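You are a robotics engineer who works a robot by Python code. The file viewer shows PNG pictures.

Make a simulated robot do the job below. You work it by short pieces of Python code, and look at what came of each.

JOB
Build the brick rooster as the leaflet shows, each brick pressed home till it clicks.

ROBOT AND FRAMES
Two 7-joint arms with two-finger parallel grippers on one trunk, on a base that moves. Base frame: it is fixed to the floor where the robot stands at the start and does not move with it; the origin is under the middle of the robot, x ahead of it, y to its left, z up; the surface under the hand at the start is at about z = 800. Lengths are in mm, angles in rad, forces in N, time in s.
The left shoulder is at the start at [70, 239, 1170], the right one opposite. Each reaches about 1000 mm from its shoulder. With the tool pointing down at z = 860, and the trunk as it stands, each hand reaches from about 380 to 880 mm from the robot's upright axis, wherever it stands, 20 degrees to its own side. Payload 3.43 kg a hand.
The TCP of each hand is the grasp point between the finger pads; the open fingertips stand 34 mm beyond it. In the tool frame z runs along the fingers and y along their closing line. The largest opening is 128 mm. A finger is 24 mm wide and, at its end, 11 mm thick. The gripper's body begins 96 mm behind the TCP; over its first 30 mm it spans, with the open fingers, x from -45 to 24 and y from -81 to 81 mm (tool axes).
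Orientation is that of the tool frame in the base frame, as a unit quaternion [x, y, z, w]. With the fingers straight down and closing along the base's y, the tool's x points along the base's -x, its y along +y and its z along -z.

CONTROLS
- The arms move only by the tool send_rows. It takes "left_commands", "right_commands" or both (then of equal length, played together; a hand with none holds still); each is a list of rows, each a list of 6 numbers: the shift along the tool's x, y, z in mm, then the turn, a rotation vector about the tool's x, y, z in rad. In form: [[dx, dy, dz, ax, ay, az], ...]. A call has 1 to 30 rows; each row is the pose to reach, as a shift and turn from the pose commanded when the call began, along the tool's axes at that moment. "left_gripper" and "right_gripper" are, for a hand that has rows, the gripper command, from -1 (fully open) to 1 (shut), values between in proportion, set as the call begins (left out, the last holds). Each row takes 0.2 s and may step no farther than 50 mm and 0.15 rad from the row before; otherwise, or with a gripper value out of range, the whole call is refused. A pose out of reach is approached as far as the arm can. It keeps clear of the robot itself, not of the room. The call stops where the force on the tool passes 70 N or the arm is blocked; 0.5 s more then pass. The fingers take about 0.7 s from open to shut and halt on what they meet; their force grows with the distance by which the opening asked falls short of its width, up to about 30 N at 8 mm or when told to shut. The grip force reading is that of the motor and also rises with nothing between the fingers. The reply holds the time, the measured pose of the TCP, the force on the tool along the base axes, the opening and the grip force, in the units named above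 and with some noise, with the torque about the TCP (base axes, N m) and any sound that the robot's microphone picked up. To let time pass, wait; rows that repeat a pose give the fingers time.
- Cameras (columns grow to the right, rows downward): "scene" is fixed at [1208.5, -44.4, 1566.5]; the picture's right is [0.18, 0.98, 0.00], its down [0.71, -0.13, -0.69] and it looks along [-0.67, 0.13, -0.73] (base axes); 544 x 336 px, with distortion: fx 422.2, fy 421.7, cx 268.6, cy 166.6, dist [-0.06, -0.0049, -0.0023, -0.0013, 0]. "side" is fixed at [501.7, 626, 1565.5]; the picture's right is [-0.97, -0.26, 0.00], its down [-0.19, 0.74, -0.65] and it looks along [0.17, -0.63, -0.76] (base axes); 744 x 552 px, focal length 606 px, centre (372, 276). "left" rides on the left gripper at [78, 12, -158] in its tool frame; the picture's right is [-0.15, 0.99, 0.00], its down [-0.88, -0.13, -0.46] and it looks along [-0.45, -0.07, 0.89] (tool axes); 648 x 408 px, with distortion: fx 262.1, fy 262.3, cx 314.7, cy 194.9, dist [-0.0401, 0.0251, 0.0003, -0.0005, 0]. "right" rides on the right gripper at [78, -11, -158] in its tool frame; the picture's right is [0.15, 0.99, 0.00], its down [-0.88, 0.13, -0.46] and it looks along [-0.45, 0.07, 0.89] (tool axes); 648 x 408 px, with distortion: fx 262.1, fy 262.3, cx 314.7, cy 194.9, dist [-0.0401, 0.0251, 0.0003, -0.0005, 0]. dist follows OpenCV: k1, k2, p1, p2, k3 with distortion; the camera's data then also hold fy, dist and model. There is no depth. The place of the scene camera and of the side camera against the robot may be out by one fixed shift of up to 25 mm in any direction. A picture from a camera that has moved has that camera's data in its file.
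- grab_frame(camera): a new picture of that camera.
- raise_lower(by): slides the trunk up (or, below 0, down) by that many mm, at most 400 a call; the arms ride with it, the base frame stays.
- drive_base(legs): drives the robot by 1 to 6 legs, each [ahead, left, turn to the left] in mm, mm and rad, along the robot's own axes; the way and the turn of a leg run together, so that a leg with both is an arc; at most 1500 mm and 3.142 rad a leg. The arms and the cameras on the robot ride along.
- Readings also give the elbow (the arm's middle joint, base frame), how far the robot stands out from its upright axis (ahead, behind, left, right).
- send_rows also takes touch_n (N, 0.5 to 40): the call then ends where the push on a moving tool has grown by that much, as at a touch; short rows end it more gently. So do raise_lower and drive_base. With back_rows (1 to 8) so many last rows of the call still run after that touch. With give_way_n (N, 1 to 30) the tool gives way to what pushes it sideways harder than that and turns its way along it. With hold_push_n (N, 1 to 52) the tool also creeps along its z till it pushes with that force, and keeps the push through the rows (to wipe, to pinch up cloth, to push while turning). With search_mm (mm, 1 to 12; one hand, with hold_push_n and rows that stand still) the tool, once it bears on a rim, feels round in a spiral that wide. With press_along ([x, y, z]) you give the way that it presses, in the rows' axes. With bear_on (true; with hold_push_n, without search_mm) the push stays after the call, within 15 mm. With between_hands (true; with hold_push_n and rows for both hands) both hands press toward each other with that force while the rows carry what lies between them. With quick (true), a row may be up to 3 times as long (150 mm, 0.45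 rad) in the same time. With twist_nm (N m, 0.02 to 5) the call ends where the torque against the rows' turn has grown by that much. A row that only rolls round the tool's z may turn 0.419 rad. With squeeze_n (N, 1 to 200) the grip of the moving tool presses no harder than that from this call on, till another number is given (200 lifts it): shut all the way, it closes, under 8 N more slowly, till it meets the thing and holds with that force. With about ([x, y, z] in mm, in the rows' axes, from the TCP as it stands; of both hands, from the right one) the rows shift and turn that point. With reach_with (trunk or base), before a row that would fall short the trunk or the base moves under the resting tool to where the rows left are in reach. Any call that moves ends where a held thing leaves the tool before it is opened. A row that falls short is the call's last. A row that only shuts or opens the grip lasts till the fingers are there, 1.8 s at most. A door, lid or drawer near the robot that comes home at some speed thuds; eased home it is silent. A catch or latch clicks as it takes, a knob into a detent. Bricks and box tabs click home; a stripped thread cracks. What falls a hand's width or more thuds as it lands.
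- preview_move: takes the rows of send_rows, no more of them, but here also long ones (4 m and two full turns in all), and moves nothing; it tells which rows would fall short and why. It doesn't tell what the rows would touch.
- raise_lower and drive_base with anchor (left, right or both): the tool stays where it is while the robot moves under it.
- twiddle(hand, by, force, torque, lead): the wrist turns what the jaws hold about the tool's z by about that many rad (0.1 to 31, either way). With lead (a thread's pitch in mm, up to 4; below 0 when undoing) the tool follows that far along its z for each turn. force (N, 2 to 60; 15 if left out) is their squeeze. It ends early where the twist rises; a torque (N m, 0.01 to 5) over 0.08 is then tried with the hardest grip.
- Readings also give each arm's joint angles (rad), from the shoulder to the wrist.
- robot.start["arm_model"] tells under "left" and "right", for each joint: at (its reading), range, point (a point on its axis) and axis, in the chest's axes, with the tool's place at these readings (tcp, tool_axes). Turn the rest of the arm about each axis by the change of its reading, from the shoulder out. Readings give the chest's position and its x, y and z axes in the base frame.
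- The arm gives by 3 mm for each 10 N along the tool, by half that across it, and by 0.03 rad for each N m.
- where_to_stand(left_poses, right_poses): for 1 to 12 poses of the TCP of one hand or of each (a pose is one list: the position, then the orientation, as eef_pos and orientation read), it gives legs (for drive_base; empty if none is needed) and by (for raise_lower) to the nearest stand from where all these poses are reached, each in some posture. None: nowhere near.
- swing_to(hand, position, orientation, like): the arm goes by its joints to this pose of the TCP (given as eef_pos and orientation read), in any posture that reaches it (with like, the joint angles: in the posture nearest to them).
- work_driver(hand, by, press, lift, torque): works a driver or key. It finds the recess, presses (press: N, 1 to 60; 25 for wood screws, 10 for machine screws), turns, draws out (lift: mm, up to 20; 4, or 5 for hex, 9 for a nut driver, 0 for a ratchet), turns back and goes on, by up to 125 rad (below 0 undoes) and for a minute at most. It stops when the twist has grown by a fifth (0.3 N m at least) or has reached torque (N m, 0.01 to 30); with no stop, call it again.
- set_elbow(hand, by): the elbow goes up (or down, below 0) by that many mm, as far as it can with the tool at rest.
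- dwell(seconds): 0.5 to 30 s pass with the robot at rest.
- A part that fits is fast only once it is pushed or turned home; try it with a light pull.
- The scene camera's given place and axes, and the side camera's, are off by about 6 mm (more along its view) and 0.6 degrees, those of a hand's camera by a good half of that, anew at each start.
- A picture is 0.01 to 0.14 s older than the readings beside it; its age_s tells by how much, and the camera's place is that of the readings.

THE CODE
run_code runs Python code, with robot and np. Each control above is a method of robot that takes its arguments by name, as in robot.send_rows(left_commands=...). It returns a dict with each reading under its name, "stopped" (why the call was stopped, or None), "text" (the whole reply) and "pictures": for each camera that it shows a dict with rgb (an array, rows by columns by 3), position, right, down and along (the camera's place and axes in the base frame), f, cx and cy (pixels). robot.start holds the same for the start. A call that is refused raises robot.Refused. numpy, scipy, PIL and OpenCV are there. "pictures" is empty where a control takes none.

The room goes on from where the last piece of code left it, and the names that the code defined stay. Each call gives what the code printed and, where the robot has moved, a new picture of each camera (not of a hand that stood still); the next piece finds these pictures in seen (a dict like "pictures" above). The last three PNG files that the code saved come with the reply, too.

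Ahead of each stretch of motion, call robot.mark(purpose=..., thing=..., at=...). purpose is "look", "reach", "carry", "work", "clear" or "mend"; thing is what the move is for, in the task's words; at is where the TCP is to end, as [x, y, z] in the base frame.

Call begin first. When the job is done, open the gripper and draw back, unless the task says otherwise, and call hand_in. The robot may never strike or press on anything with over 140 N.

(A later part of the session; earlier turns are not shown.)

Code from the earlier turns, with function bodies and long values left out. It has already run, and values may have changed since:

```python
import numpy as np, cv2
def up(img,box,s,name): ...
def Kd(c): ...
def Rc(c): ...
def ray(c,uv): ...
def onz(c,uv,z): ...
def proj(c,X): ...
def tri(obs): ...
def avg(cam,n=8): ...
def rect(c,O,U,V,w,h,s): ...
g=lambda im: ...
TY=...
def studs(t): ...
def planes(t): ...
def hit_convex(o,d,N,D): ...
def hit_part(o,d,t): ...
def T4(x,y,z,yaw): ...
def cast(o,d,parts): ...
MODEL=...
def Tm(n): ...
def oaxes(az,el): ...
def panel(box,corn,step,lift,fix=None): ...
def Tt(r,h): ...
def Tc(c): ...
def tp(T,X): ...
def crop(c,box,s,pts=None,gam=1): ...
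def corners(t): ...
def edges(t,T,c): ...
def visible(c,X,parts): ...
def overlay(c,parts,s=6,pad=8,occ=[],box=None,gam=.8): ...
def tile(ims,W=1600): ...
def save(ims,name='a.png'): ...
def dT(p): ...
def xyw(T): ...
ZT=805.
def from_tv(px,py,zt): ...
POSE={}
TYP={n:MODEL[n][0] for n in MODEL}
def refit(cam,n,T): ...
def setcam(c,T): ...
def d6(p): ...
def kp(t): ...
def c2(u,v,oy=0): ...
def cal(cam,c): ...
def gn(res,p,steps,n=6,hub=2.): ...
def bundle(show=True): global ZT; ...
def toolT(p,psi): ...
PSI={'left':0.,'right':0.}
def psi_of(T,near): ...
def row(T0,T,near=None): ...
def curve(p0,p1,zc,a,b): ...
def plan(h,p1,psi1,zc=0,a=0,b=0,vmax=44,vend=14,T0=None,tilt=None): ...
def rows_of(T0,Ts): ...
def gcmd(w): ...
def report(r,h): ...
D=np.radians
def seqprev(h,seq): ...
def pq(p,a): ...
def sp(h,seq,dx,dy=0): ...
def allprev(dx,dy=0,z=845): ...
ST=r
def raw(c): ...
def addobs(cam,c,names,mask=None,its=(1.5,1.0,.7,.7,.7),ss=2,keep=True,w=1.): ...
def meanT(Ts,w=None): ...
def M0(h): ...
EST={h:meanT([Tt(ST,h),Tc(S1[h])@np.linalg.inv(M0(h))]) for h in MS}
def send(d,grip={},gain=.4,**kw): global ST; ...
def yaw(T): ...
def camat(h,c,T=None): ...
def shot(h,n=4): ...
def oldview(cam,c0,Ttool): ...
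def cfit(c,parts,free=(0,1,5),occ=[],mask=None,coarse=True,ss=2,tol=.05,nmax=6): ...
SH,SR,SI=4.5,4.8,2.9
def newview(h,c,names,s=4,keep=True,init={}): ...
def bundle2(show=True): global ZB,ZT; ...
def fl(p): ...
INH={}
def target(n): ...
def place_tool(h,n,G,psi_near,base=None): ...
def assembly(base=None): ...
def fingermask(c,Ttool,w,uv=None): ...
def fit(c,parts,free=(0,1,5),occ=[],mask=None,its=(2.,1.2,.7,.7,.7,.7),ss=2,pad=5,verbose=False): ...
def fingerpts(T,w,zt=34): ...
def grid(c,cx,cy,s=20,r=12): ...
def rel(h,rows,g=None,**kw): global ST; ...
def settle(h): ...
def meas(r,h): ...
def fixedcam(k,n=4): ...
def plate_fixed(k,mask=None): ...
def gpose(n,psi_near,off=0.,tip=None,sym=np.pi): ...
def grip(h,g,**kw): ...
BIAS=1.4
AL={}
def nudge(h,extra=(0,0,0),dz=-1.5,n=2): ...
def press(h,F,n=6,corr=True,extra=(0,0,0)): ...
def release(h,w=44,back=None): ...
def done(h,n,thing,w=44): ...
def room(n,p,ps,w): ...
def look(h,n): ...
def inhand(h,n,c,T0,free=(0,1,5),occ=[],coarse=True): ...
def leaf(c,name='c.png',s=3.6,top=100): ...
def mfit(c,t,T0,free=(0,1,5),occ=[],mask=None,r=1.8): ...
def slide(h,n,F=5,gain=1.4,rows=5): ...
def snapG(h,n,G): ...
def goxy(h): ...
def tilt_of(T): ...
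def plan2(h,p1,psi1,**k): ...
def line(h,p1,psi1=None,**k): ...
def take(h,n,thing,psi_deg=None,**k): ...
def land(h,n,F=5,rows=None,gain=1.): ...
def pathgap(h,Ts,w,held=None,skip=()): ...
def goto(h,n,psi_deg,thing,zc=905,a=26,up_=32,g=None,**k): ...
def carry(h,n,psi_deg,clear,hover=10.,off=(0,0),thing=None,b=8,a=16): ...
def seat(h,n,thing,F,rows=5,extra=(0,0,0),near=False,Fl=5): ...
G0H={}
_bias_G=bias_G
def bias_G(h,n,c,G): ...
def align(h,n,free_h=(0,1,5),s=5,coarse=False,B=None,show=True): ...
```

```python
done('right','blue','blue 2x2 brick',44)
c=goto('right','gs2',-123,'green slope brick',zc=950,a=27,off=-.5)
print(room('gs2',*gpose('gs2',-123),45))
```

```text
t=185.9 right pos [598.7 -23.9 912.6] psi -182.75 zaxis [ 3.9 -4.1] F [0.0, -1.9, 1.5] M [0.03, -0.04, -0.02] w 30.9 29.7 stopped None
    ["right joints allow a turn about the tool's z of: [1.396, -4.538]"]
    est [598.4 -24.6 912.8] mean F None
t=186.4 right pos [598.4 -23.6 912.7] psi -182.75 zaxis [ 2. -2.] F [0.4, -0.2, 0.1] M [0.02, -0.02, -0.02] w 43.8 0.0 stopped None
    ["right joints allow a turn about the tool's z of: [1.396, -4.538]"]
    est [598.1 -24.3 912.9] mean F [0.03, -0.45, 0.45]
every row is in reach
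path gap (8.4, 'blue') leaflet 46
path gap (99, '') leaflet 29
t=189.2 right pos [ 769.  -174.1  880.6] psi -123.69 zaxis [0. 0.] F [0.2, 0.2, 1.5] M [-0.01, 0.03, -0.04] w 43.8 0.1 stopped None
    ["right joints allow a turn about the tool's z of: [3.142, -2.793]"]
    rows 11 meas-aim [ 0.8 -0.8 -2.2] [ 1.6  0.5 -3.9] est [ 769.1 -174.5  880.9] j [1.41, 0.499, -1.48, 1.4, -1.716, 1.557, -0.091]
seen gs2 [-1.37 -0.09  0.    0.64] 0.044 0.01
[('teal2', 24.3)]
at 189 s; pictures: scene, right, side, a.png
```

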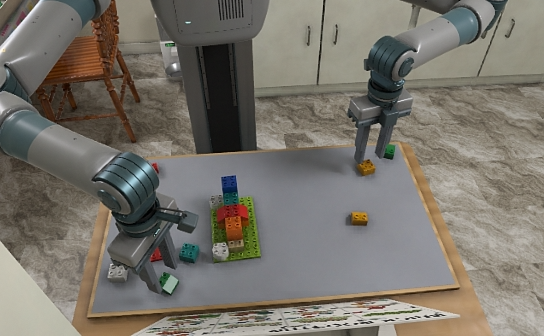

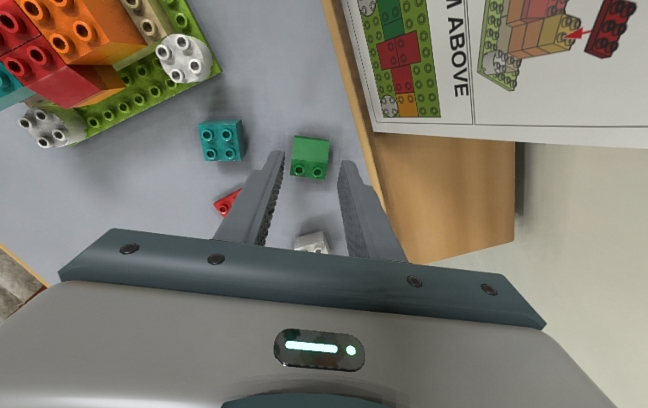

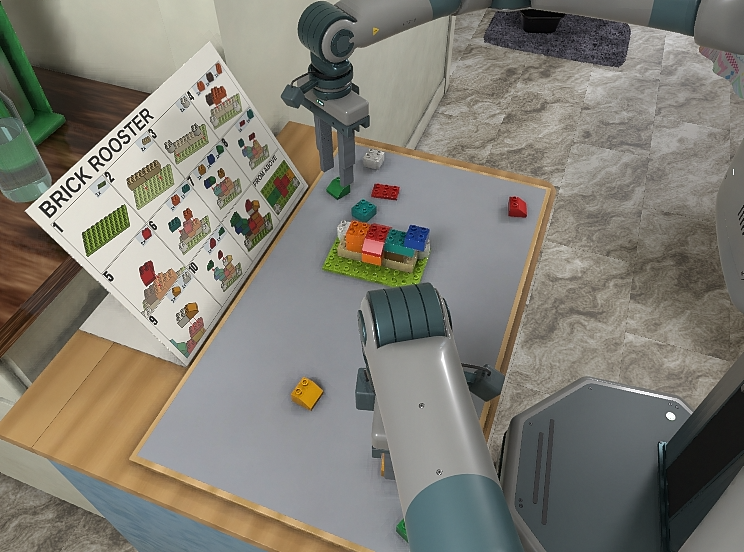

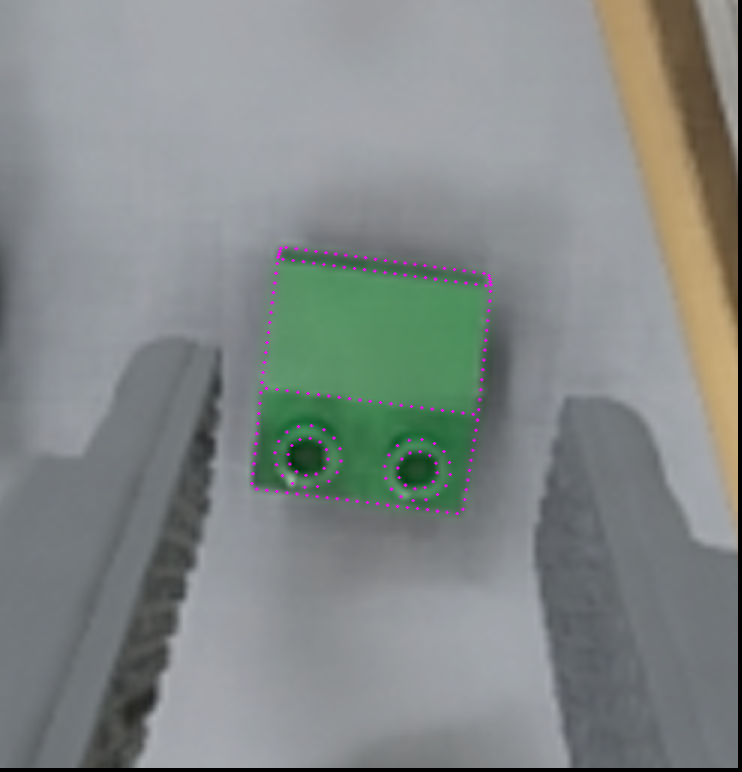

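```python
c=take('right','gs2','green slope brick',off=0,tip=8.5)
r=carry('right','gs2',-183,ZT+108,hover=11,off=(3.5,0),thing='green slope brick',b=18,a=20)
align('right','gs2')
```

```text
t=190.2 right pos [ 767.1 -175.   850.7] psi -122.67 zaxis [-2.1  8. ] F [-0.4, 0.3, -0.5] M [0.0, 0.03, -0.02] w 43.8 0.2 stopped None
    ["right joints allow a turn about the tool's z of: [3.142, -2.793]"]
    rows 3 meas-aim [-0.2 -1.4  0.7] [7.1 1.7 0.7] est [ 767.1 -174.5  851. ] j [1.368, 0.501, -1.492, 1.391, -1.74, 1.515, -0.113]
t=190.8 right pos [ 767.1 -175.2  850.6] psi -122.67 zaxis [-2.9  5.3] F [0.0, 0.1, 0.2] M [-0.01, -0.02, 0.0] w 30.6 30.3 stopped None
    ["right joints allow a turn about the tool's z of: [3.142, -2.793]"]
    rows 1 meas-aim [-0.1 -0.5  0. ] [-0.3  1.2  0.2] est [ 767.1 -174.8  851. ] j [1.368, 0.499, -1.492, 1.391, -1.74, 1.515, -0.113]
in hand gs2 tool xyz [ 0.98 -0.03 43.05] rot [ 0.    0.   -0.02] xaxis [1.    0.001 0.004] 0.042 0.01
moved [ 0.18 -0.27  0.   -0.02]
in hand gs2 tool xyz [ 1.75 -0.1  41.05] rot [0.   0.   0.02] xaxis [1.    0.001 0.004] 0.042 0.01
every row is in reach
path gap (14.8, 'blue') leaflet 38
t=193.7 right pos [626.  -23.8 926.2] psi -182.64 zaxis [0.1 4. ] F [0.1, 0.3, 0.1] M [0.01, 0.02, -0.01] w 30.6 30.2 stopped None
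    ["right joints allow a turn about the tool's z of: [1.571, -4.363]"]
    rows 12 meas-aim [ 0.2  2.2 -0.7] [ 0.4 -1.5  3.4] est [626.1 -23.9 925.2] j [1.428, 0.347, -1.452, 1.82, -1.689, 1.665, 1.501]
plate [-0.12 -0.84  1.1  -0.13] 0.058 0.01
in hand gs2 tool xyz [ 1.88  0.04 41.05] rot [ 0.   -0.   -0.16] xaxis [1.    0.004 0.004] 0.051 0.02
   slip [ 0.13  0.15 -0.  ]
TO GO [ -3.75  -2.43 -10.91] turn -0.25 tilt [3.5 0.9]
at 194 s; pictures: scene, right, side, b.png, a.png
```

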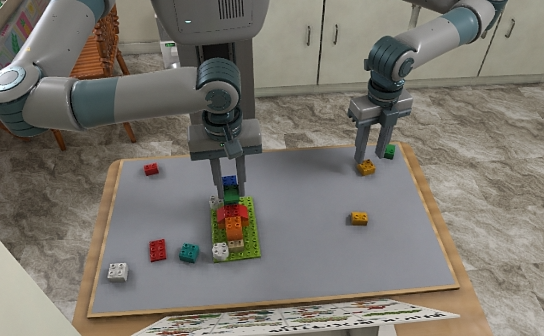

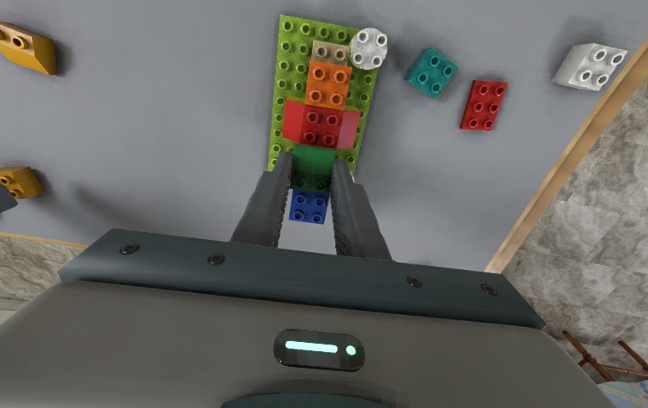

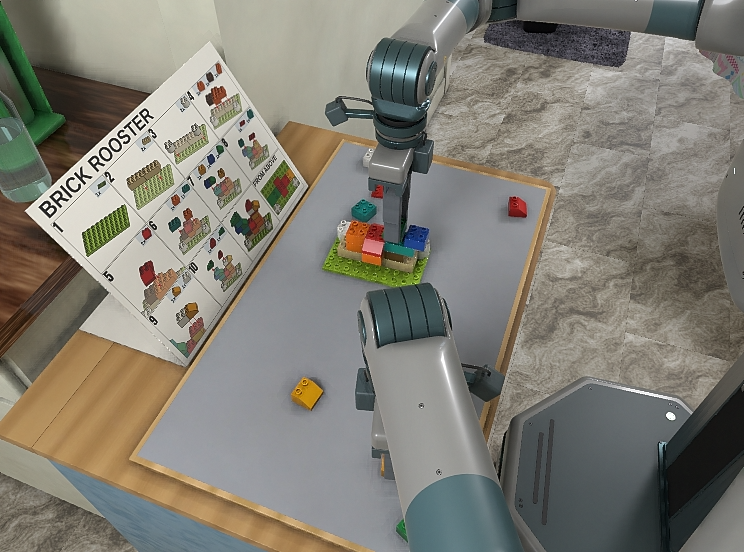

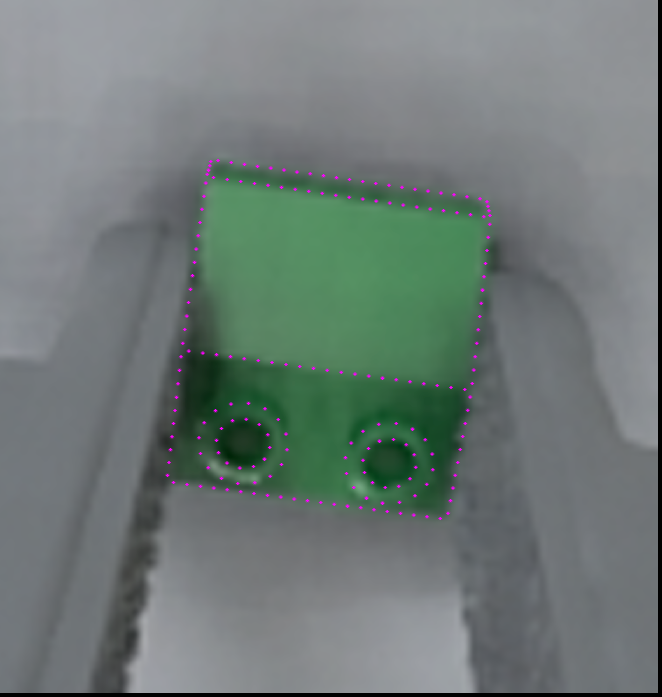

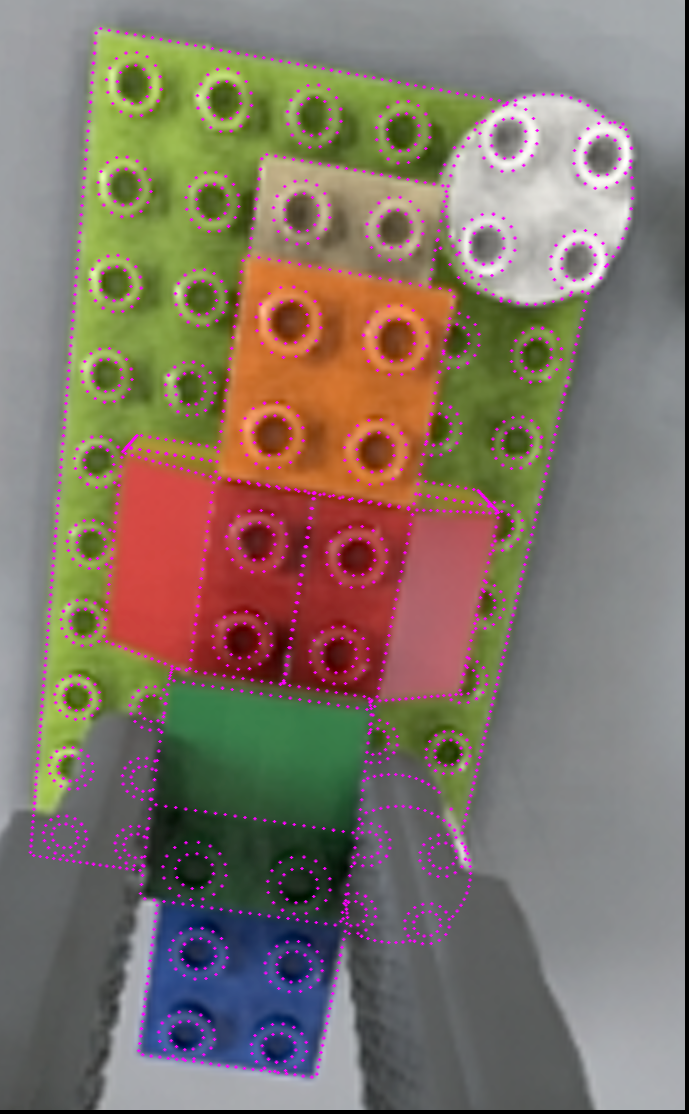

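```python
ok=seat('right','gs2','green slope brick',21)
```

```text
t=194.5 right pos [623.2 -26.4 923.8] psi -182.98 zaxis [0.1 2. ] F [0.1, -0.8, 0.4] M [-0.03, -0.02, 0.02] w 30.6 29.7 stopped None
    ["right joints allow a turn about the tool's z of: [1.571, -4.363]"]
    rows 2 meas-aim [0.8 0.1 1.4] [-1.3 -0.2 -1.4] est [622.9 -26.2 922.9] j [1.422, 0.353, -1.456, 1.834, -1.693, 1.663, 1.517]
plate [ 0.32 -0.6   1.59 -0.01] 0.059 0.0
in hand gs2 tool xyz [ 1.7   0.04 41.05] rot [ 0.    0.   -0.42] xaxis [1.    0.009 0.004] 0.049 0.02
   slip [-0.04  0.14 -0.  ]
TO GO [-0.21  0.12 -8.29] turn 0.24 tilt [3.3 1.9]
t=195.5 right pos [623.7 -26.8 917.2] psi -182.52 zaxis [0. 2.] F [0.7, -0.5, 3.8] M [0.01, -0.02, -0.01] w 30.6 30.3 stopped None
    ["right joints allow a turn about the tool's z of: [1.571, -4.363]"]
    est [622.7 -26.5 916.9] mean F [-0.15, 0.12, 0.76]
plate [ 0.67 -0.86  0.81  0.03] 0.059 0.01
in hand gs2 tool xyz [ 1.76 -0.02 41.05] rot [-0.   -0.   -0.23] xaxis [1.    0.007 0.004] 0.047 0.02
   slip [ 0.01  0.09 -0.  ]
TO GO [ 0.52  0.1  -2.76] turn -0.15 tilt [3.5 3.4]
t=196.7 right pos [622.1 -26.2 914.4] psi -182.52 zaxis [ 6.  -0.1] F [-1.1, -2.9, 20.0] M [0.0, -0.05, -0.01] w 30.6 30.1 stopped None
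    ["right joints allow a turn about the tool's z of: [1.571, -4.363]", 'heard: click']
    est [622.1 -26.1 914.2] mean F [-0.48, -1.46, 13.57]
sank 2.6 of 2.8 CLICK
plate [ 0.28 -0.56  1.64  0.03] 0.059 0.01
in hand gs2 tool xyz [ 1.8   0.02 41.05] rot [0.   0.   0.13] xaxis [ 1.    -0.     0.004] 0.047 0.05
   slip [ 0.05  0.12 -0.  ]
TO GO [0.36 0.05 0.41] turn -0.19 tilt [-1.8  3.5]
CLICKED
at 197 s; pictures: scene, right, side, a.png
```

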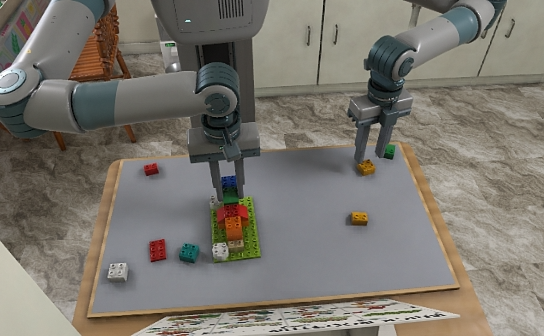

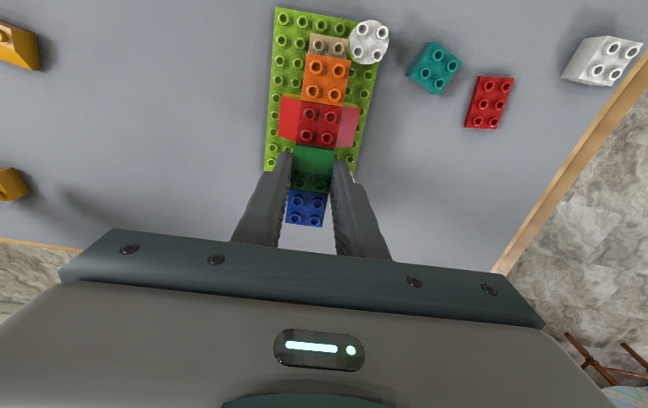

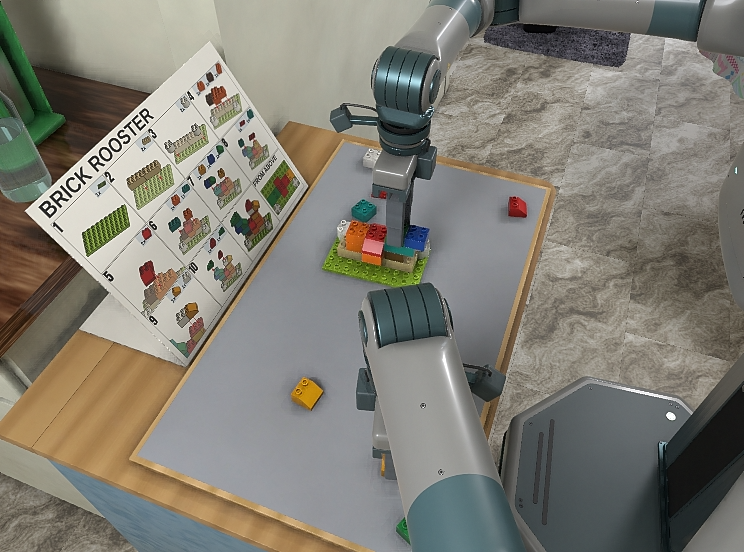

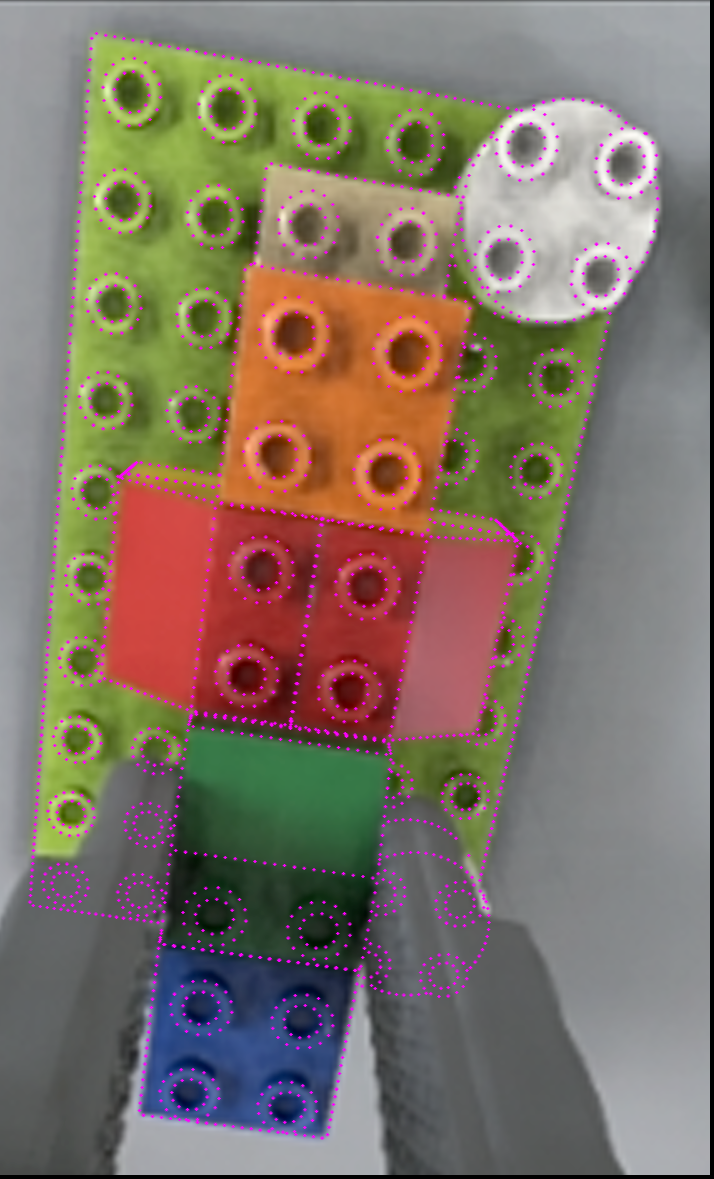

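```python
def park(h,p,psi_deg,thing,zc,a=30):
    Ts=plan2(h,p,D(psi_deg),zc=zc,a=a,b=0,vend=25)
    pv=robot.preview_move(**{h+'_commands':rows_of(EST[h],Ts)})['text'];print(pv);gap,lf=pathgap(h,Ts,ST[h+'_grip_width']);assert 'every row is in reach' in pv and gap>6 and lf>12
    robot.mark(purpose='clear',thing=thing,at=fl(p));send({h:Ts},gain=.9)
done('right','gs2','green slope brick',44)
park('right',[688,-270,925],-177,'green slope brick',zc=958)
h='left';EST[h]=meanT([EST[h],meas(ST,h)]);c=look('left','yel')
c=take('left','yel','yellow 2x2 brick',sym=np.pi/2)
r=carry('left','yel',-3,ZT+98,hover=10,thing='yellow 2x2 brick',b=8,a=18)
align('left','yel')
```

```text
t=197.4 right pos [622.5 -26.4 914.5] psi -182.52 zaxis [0.1 4. ] F [-2.0, 0.9, 2.7] M [0.01, -0.09, -0.01] w 30.6 30.2 stopped None
    ["right joints allow a turn about the tool's z of: [1.571, -4.363]"]
    est [622.6 -26.4 914.7] mean F None
t=198.4 right pos [622.4 -26.6 914.7] psi -182.41 zaxis [0. 2.] F [0.0, 0.5, 0.0] M [0.01, 0.0, -0.02] w 44.5 0.0 stopped None
    ["right joints allow a turn about the tool's z of: [1.571, -4.363]"]
    est [622.1 -26.7 914.6] mean F [0.35, 0.59, 0.02]
every row is in reach
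path gap (11.3, 'gs2') leaflet 142
t=201.5 right pos [ 688.7 -268.9  925.4] psi -177.25 zaxis [0. 0.] F [0.0, 0.6, -0.5] M [0.0, 0.0, 0.02] w 44.5 0.1 stopped None
    ["right joints allow a turn about the tool's z of: [2.094, -3.84]"]
    rows 9 meas-aim [0.4 1.4 0. ] [-0.5  0.6 -5.3] est [ 688.4 -268.7  925. ] j [1.407, 0.792, -1.4, 1.752, -1.677, 1.641, 0.897]
seen yel [ 0.41 -1.47  0.    0.11] 0.07 0.0
t=202.5 left pos [547.7 309.5 849.9] psi 8.72 zaxis [-1.7 -4.1] F [0.2, 0.2, 0.5] M [0.02, -0.02, 0.02] w 44.5 0.1 stopped None
    ["left joints allow a turn about the tool's z of: [1.047, -4.887]"]
    rows 3 meas-aim [ 0.5  0.6 -1.1] [-1.7  2.2 -3.8] est [547.5 309.4 850.1] j [1.22, 1.063, -1.44, 2.178, -1.812, 1.517, -1.878]
t=203.7 left pos [547.8 308.8 849.5] psi 8.72 zaxis [-3.7 -4.3] F [-0.6, 0.1, -0.3] M [0.02, -0.04, -0.03] w 30.3 30.1 stopped None
    ["left joints allow a turn about the tool's z of: [1.047, -4.887]"]
    rows 1 meas-aim [ 0.4 -0.8 -0.1] [-0.9  1.5 -0.6] est [547.7 309.  850. ] j [1.22, 1.061, -1.44, 2.176, -1.81, 1.518, -1.878]
in hand yel tool xyz [ 0.61 -0.15 42.1 ] rot [0.   0.   0.07] xaxis [-1.     0.005 -0.002] 0.076 0.01
moved [-0.04 -0.35  0.    0.07]
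in hand yel tool xyz [ 1.51 -0.05 40.1 ] rot [ 0.    0.   -0.06] xaxis [-1.     0.003 -0.002] 0.077 0.02
every row is in reach
path gap (18.3, 'gs2') leaflet 162
t=207.5 left pos [689.5 -28.9 923.1] psi -2.63 zaxis [2.1 4. ] F [0.1, -0.6, -0.7] M [0.01, -0.02, -0.01] w 30.3 29.9 stopped None
    ["left joints allow a turn about the tool's z of: [1.047, -4.887]"]
    rows 13 meas-aim [-0.6  0.2 -0.8] [ 7.2 -3.   2.6] est [689.4 -29.  923.2] j [1.428, 0.187, -1.44, 1.51, -1.726, 1.669, -1.88]
plate [ 0.15 -0.5   0.85  0.07] 0.066 0.03
in hand yel tool xyz [ 1.51 -0.09 40.1 ] rot [0.   0.   0.48] xaxis [-1.     0.007 -0.002] 0.067 0.01
   slip [-0.   -0.04  0.  ]
TO GO [  0.43  -0.74 -10.  ] turn -0.09 tilt [-4.  -7.3]
at 208 s; pictures: scene, right, left, side, b.png, a.png
```

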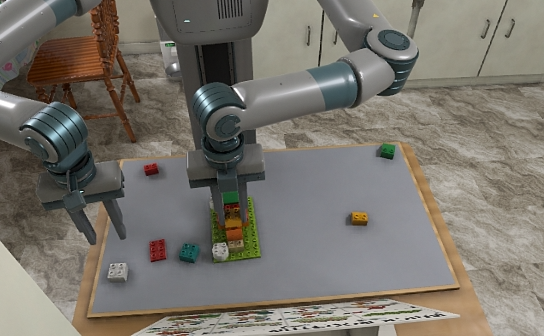

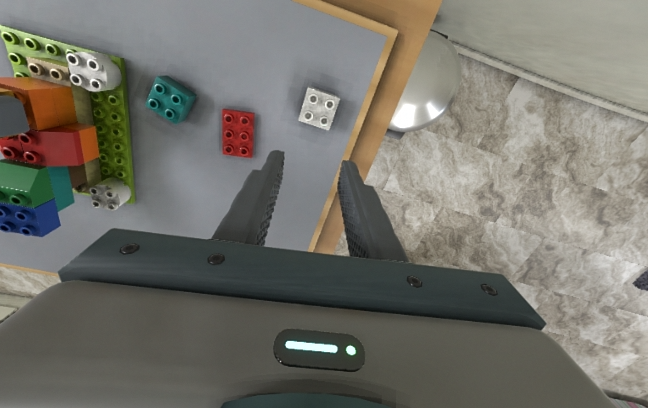

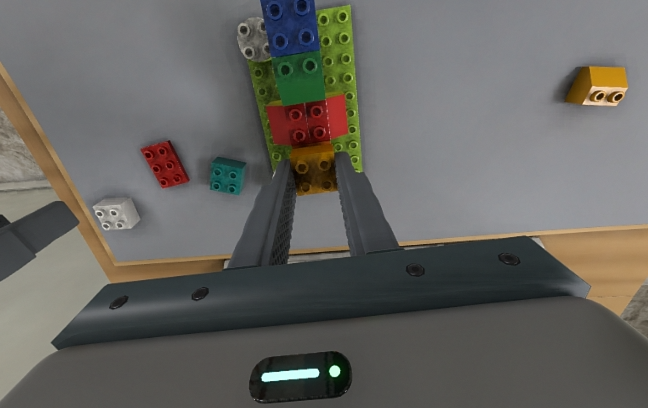

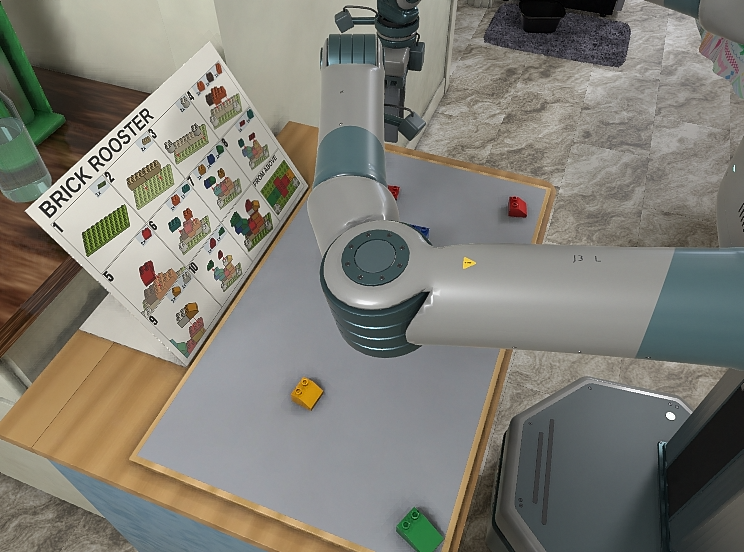

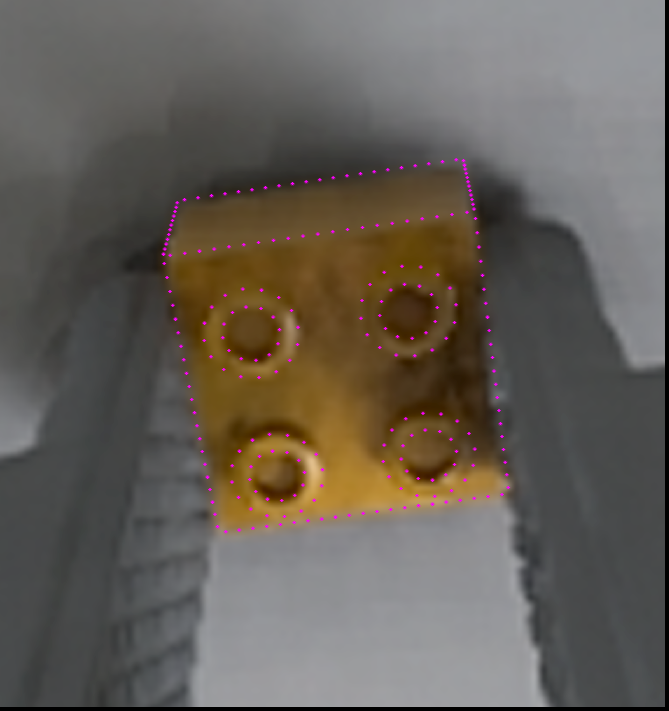

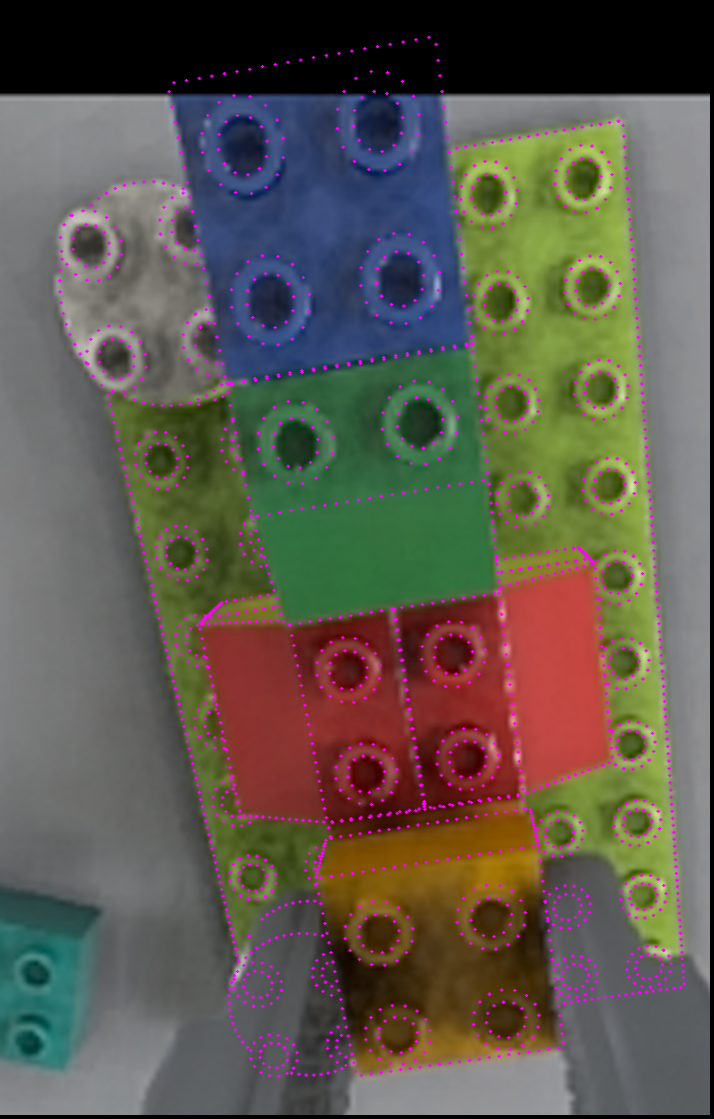

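```python
ok=seat('left','yel','yellow 2x2 brick',21)
```

```text
t=208.9 left pos [691.2 -30.9 917.5] psi -2.63 zaxis [2.1 4. ] F [-0.6, 0.3, 7.2] M [-0.04, 0.04, 0.0] w 30.3 30.2 stopped None
    ["left joints allow a turn about the tool's z of: [1.047, -4.887]"]
    est [691.3 -31.1 917.6] mean F [0.04, -0.4, 2.05]
plate [ 1.85 -1.67  1.72  0.  ] 0.065 0.02
in hand yel tool xyz [ 1.54 -0.1  40.1 ] rot [-0.    0.    0.26] xaxis [-1.     0.004 -0.002] 0.066 0.01
   slip [ 0.03 -0.05  0.  ]
TO GO [ 0.3   0.05 -3.84] turn -0.16 tilt [-5.4 -7.6]
t=210.1 left pos [689.5 -30.8 915.2] psi -2.64 zaxis [0. 0.] F [-0.1, 2.0, 20.6] M [-0.04, 0.19, -0.04] w 30.3 29.9 stopped None
    ["left joints allow a turn about the tool's z of: [1.047, -5.061]", 'heard: click']
    est [690.1 -30.5 914.6] mean F [-0.64, 1.07, 14.32]
sank 3.0 of 3.8 CLICK
plate [ 0.53 -1.17  1.62  0.04] 0.065 0.01
in hand yel tool xyz [ 1.57 -0.07 40.1 ] rot [-0.    0.    0.24] xaxis [-1.     0.003 -0.002] 0.067 0.03
   slip [ 0.06 -0.02  0.  ]
TO GO [ 0.32  0.14 -0.88] turn -0.09 tilt [-1.6 -5. ]
CLICKED
at 210 s; pictures: scene, left, side, a.png
```

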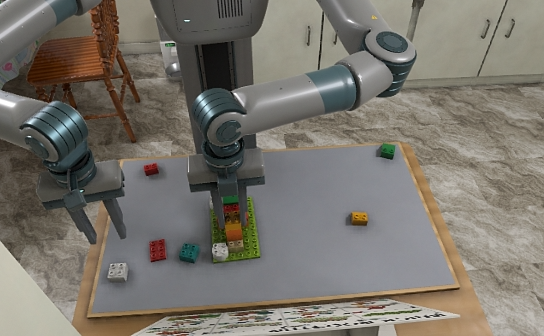

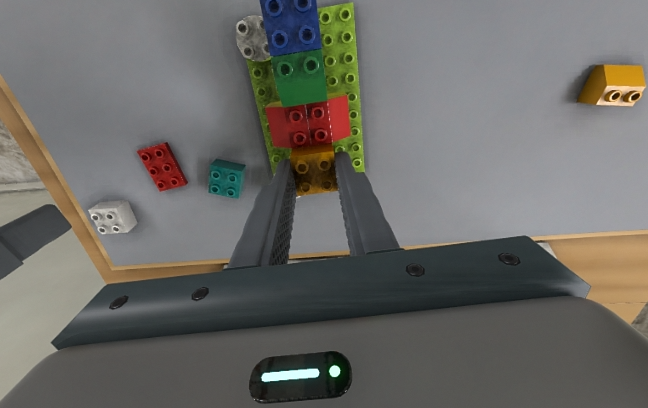

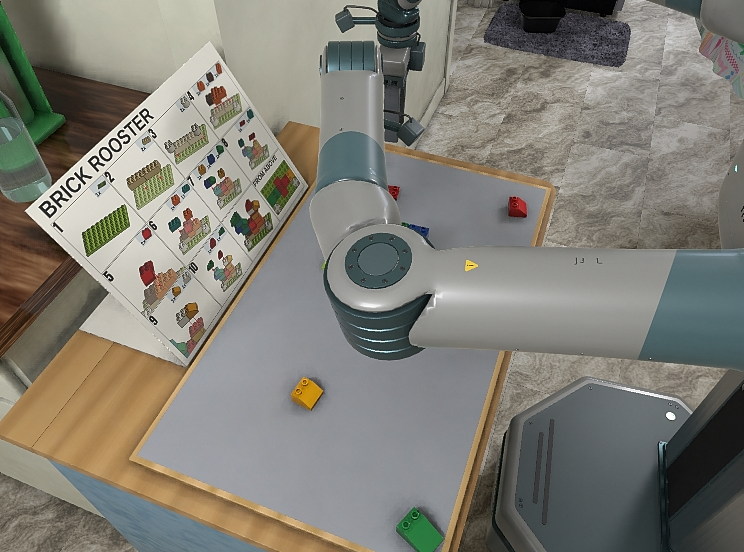

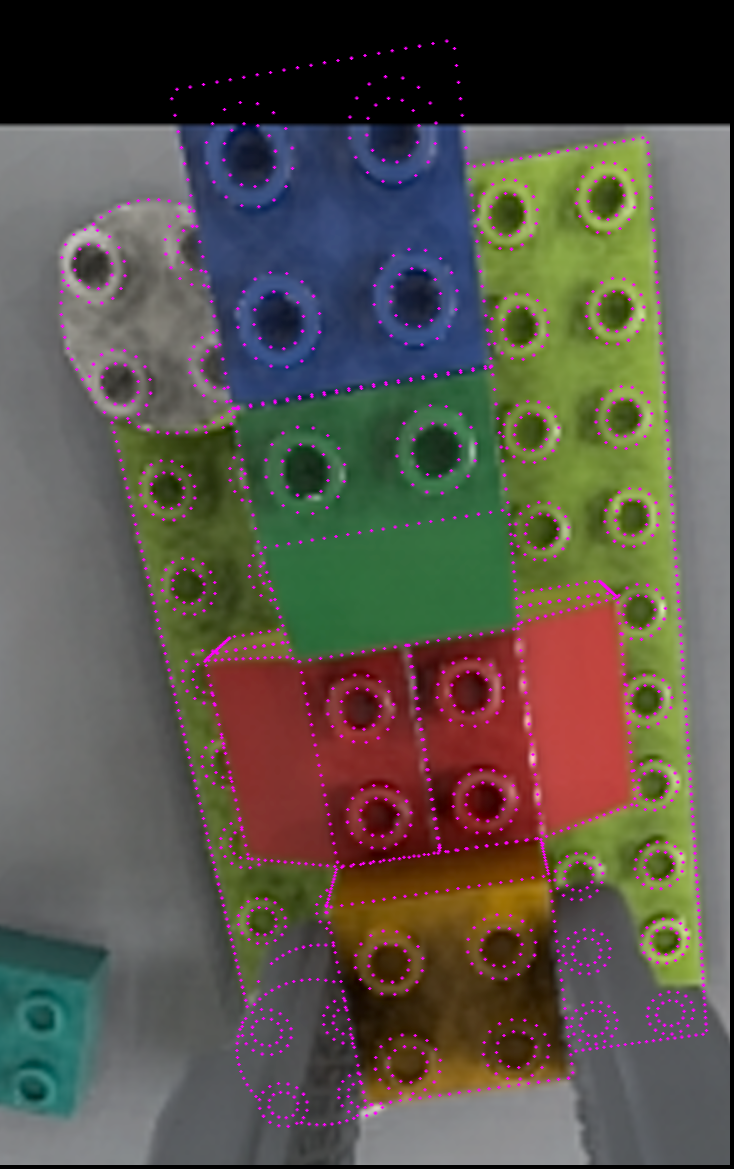

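```python
done('left','yel','yellow 2x2 brick',44)
c=goto('left','beak',-14,'yellow slope brick',zc=955,a=30,up_=36,off=-6.5)
h='right';EST[h]=meanT([EST[h],meas(ST,h)])
c=goto('right','rplate',-177,'red 2x3 plate',zc=0,a=0,off=-7,tip=1.0,up_=22)
print(room('rplate',*gpose('rplate',-177,off=-7),45))
ims=newview('right',c,['teal2','white','rplate'],keep=False)
```

```text
t=210.8 left pos [689.5 -30.9 915.2] psi -2.64 zaxis [0. 2.] F [-2.3, 0.5, 4.6] M [-0.07, 0.05, 0.01] w 30.3 30.4 stopped None
    ["left joints allow a turn about the tool's z of: [1.047, -4.887]"]
    est [690.1 -30.6 914.6] mean F None
t=211.9 left pos [689.3 -31.  915.4] psi -2.64 zaxis [0. 2.] F [-0.1, 0.3, 0.7] M [-0.03, -0.02, -0.03] w 44.6 0.0 stopped None
    ["left joints allow a turn about the tool's z of: [1.047, -4.887]"]
    est [689.9 -30.7 914.8] mean F [-0.4, 0.29, -0.23]
every row is in reach
path gap (10.6, 'yel') leaflet 164
path gap (99, '') leaflet 150
t=215.3 left pos [694.5 243.9 884. ] psi -13.89 zaxis [2.2 1.7] F [-0.3, -0.5, 0.3] M [0.02, 0.01, 0.03] w 44.6 0.1 stopped None
    ["left joints allow a turn about the tool's z of: [0.524, -5.585]"]
    rows 11 meas-aim [ 1.9  1.1 -3.3] [-1.1 -2.3 -0.8] est [695.1 244.1 883.7] j [1.347, 0.742, -1.424, 1.726, -1.738, 1.588, -2.412]
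seen beak [-0.47 -1.32  0.   -0.79] 0.051 0.01
every row is in reach
path gap (17.5, 'rplate') leaflet 129
path gap (99, '') leaflet 118
t=216.9 right pos [ 674.1 -195.3  863.9] psi -176.79 zaxis [-2.  -0.1] F [0.6, -0.3, 0.7] M [0.0, -0.04, -0.01] w 44.5 0.1 stopped None
    ["right joints allow a turn about the tool's z of: [1.92, -4.014]"]
    rows 5 meas-aim [-2.4 -2.6 -0.4] [-0.7  1.1  1.4] est [ 674.3 -195.   864.6] j [1.316, 0.667, -1.443, 1.777, -1.775, 1.58, 1.038]
seen rplate [-2.02  0.79  0.    0.09] 0.053 0.0
[('teal2', 20.3)]
right teal2 [-1.62 -0.85  0.   -0.31] 0.084 0.04
right white [-1.88  0.16  0.   -0.01] 0.06 0.01
right rplate [-2.02  0.79  0.    0.08] 0.055 0.01
at 217 s; pictures: scene, right, left, side, a.png
```

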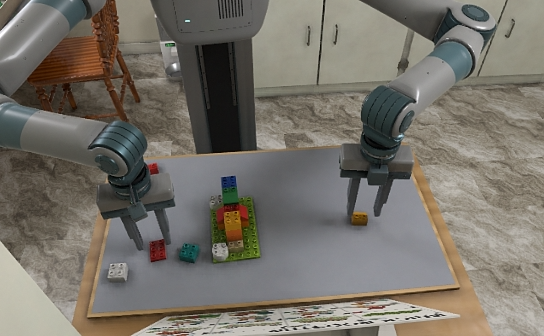

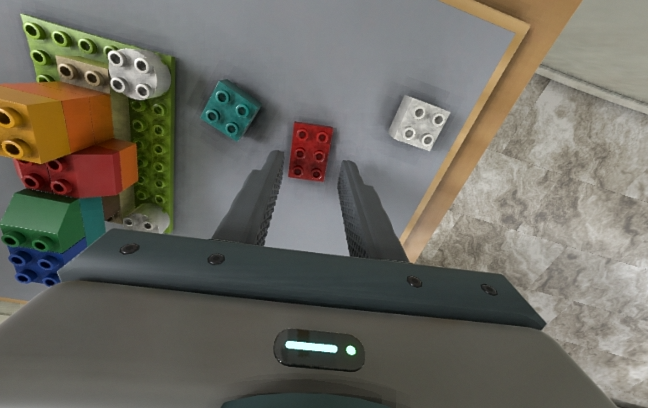

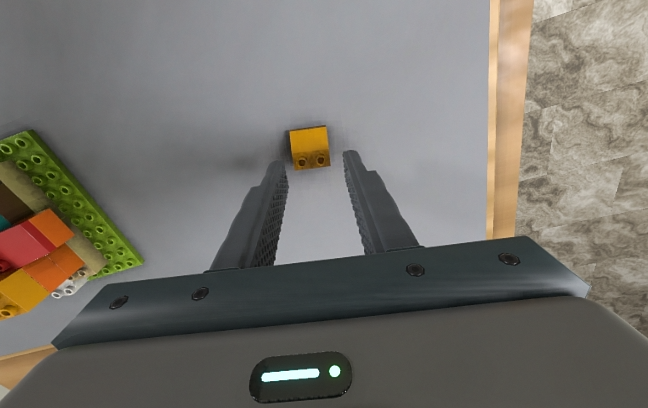

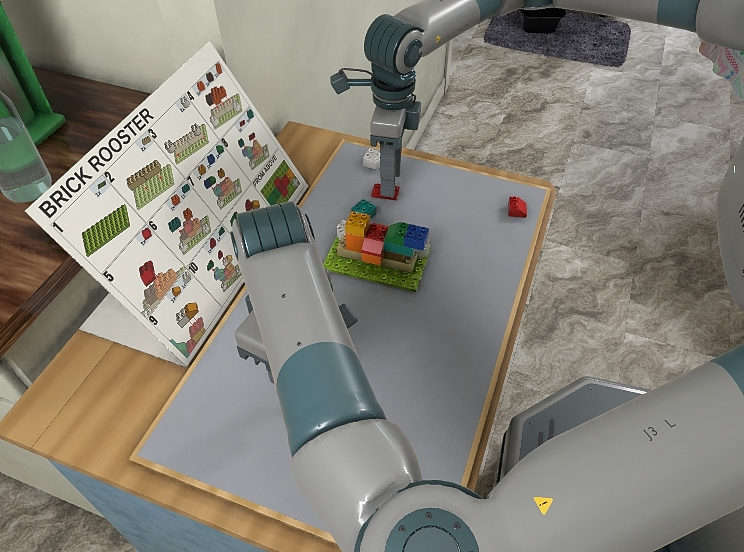

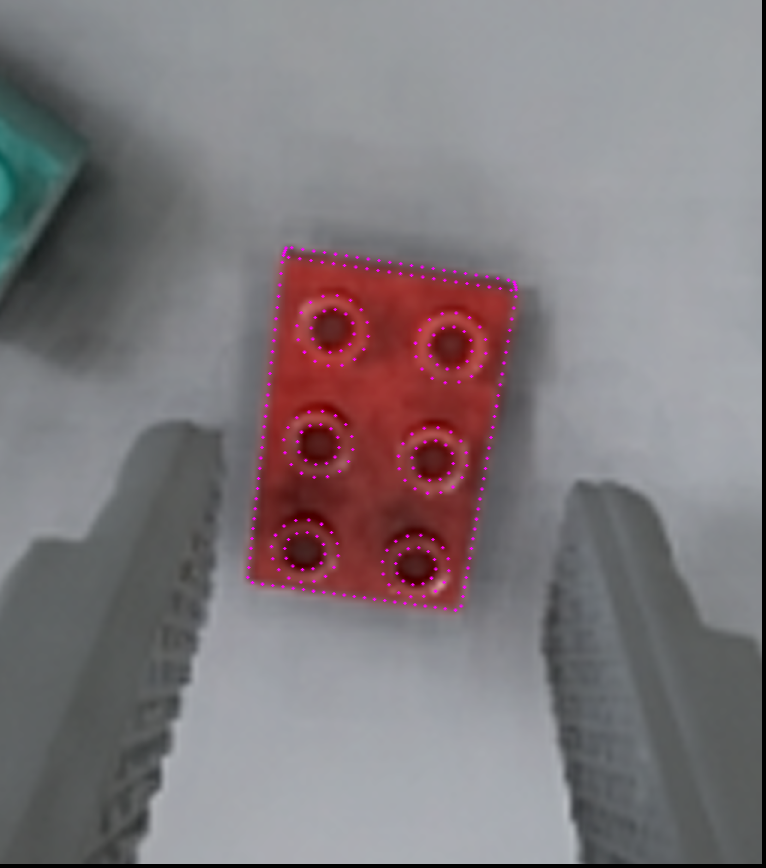

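```python
print('before',xyw(POSE['base']))
sd=fixedcam('side');sc=fixedcam('scene')
a,b=onz(sd,[(324,271),(417,290)],ZT+3);ang=np.arctan2((a-b)[1],(a-b)[0]);ctr=(a+b)/2+48*np.array([np.sin(ang),-np.cos(ang),0]);B=T4(ctr[0],ctr[1],ZT,ang);print(xyw(B))
B,e,st=cfit(sd,assembly(B),coarse=True,nmax=4);print('side',xyw(B),e,st)
B2,e,st=cfit(sc,assembly(B),coarse=True,nmax=4);print('scene',xyw(B2),e,st)
save([overlay(sd,assembly(B),7,6),overlay(sc,assembly(B2),8,6)])
```

```text
before [656.92 -28.8  807.95  -2.76]
[655.83 -27.78 807.95  -0.19]
side [657.83 -29.1  807.95  -2.76] 0.09030868858098984 0.024452542640132212
scene [658.35 -28.83 807.95  -2.97] 0.06629599630832672 0.05153796232159173
at 217 s; pictures: a.png
```

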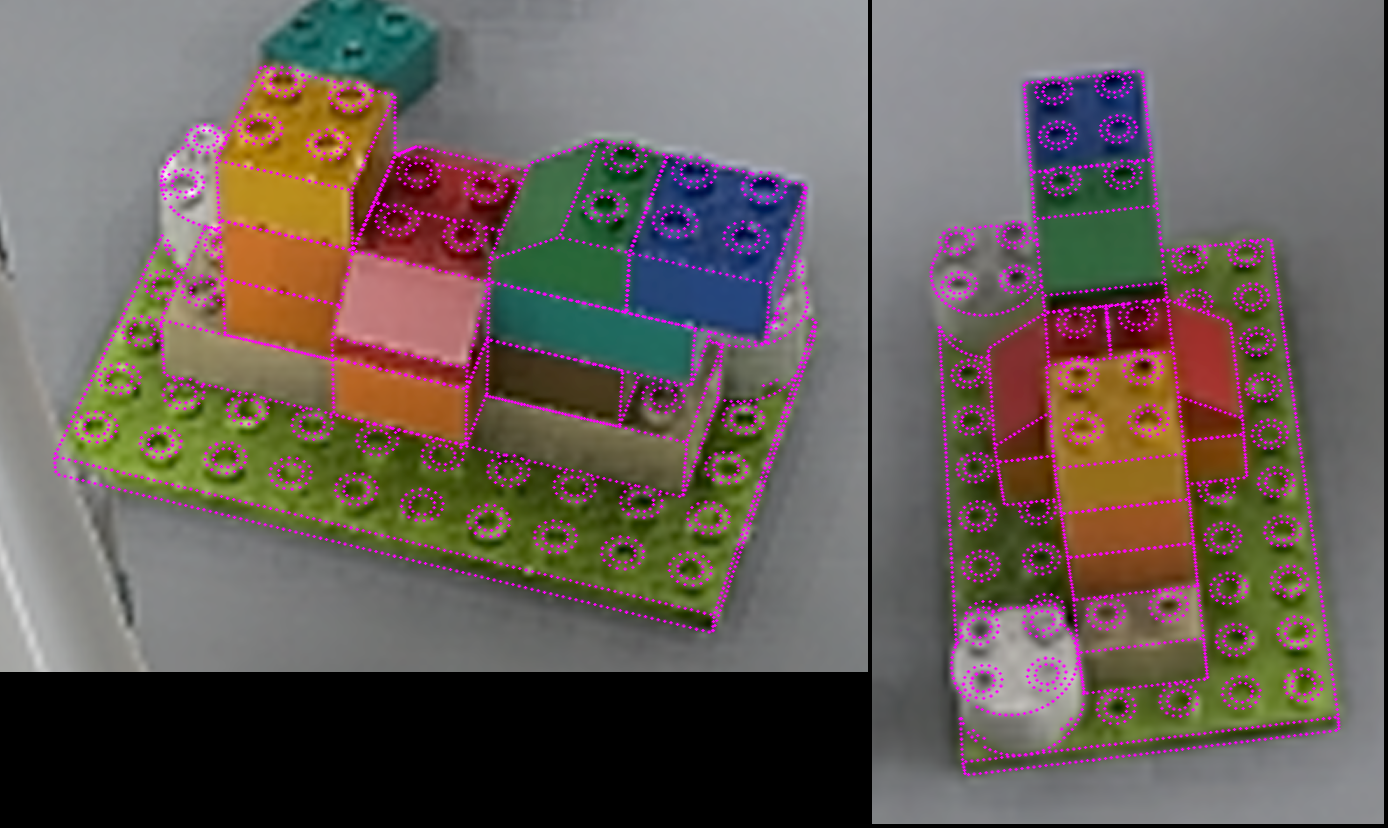

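```python
print(MODEL);print(TY);print(TYP);print(BIAS,ZT,SH)
for h in('left','right'): print(h,EST[h].round(3),np.degrees(PSI[h]),ST[h+'_grip_width'])
```

```text
{'tanA': ('2x4', 'tan', 3, 3, 0, 0, 2), 'tanB': ('2x4', 'tan', 7, 3, 0, 0, 2), 'rdA': ('rd', 'white', 1, 1, 0, 0, 3), 'rdB': ('rd', 'white', 9, 1, 0, 0, 3), 'or24': ('2x4', 'orange', 5, 3, 1, 1.5707963267948966, 4), 'brown': ('2x2', 'brown', 3, 3, 1, 0, 4), 'orA': ('2x2', 'orange', 7, 3, 1, 0, 4), 'wingF': ('s2', 'red', 5, 2, 2, -1.5707963267948966, 5), 'wingB': ('s2', 'red', 5, 4, 2, 1.5707963267948966, 5), 'teal3': ('2x3', 'teal', 2.5, 3, 2, 0, 6), 'orB': ('2x2', 'orange', 7, 3, 2, 0, 6), 'blue': ('2x2', 'blue', 1, 3, 3, 0, 7), 'gs2': ('s2', 'green', 3, 3, 3, 0, 7), 'yel': ('2x2', 'yellow', 7, 3, 3, 0, 7), 'teal2': ('2x2', 'teal', 2, 3, 4, 0, 8), 'rplate': ('p2x3', 'red', 7.5, 3, 4, 0, 8), 'white': ('2x2', 'white', 7, 3, 4.333333333333333, 0, 9), 'beak': ('s2', 'yellow', 9, 3, 4.333333333333333, 0, 9), 'comb': ('s2', 'red', 7, 3, 5.333333333333333, 3.141592653589793, 10), 'gs3': ('s3', 'green', 1.5, 3, 5, 3.141592653589793, 10)}
{'2x2': (2, 2, 19.2, 'b'), '2x3': (3, 2, 19.2, 'b'), '2x4': (4, 2, 19.2, 'b'), 'p2x3': (3, 2, 6.4, 'b'), 's2': (2, 2, 19.2, 's'), 's3': (3, 2, 19.2, 's'), 'rd': (2, 2, 19.2, 'r'), 'base': (10, 6, 6.4, 'b')}
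{'tanA': '2x4', 'tanB': '2x4', 'rdA': 'rd', 'rdB': 'rd', 'or24': '2x4', 'brown': '2x2', 'orA': '2x2', 'wingF': 's2', 'wingB': 's2', 'teal3': '2x3', 'orB': '2x2', 'blue': '2x2', 'gs2': 's2', 'yel': '2x2', 'teal2': '2x2', 'rplate': 'p2x3', 'white': '2x2', 'beak': 's2', 'comb': 's2', 'gs3': 's3', 'base': 'base'}
1.4 807.9462801474572 4.5
left [[ -0.971   0.24    0.002 695.07 ]
 [  0.24    0.971   0.    244.118]
 [ -0.002   0.001  -1.    883.683]
 [  0.      0.      0.      1.   ]] -13.871362790804605 44.6
right [[   0.998    0.056   -0.002  674.334]
 [   0.056   -0.998    0.    -194.957]
 [  -0.002   -0.      -1.     864.575]
 [   0.       0.       0.       1.   ]] -176.8040105572724 44.5
at 217 s; pictures: none, as the robot has not moved
```

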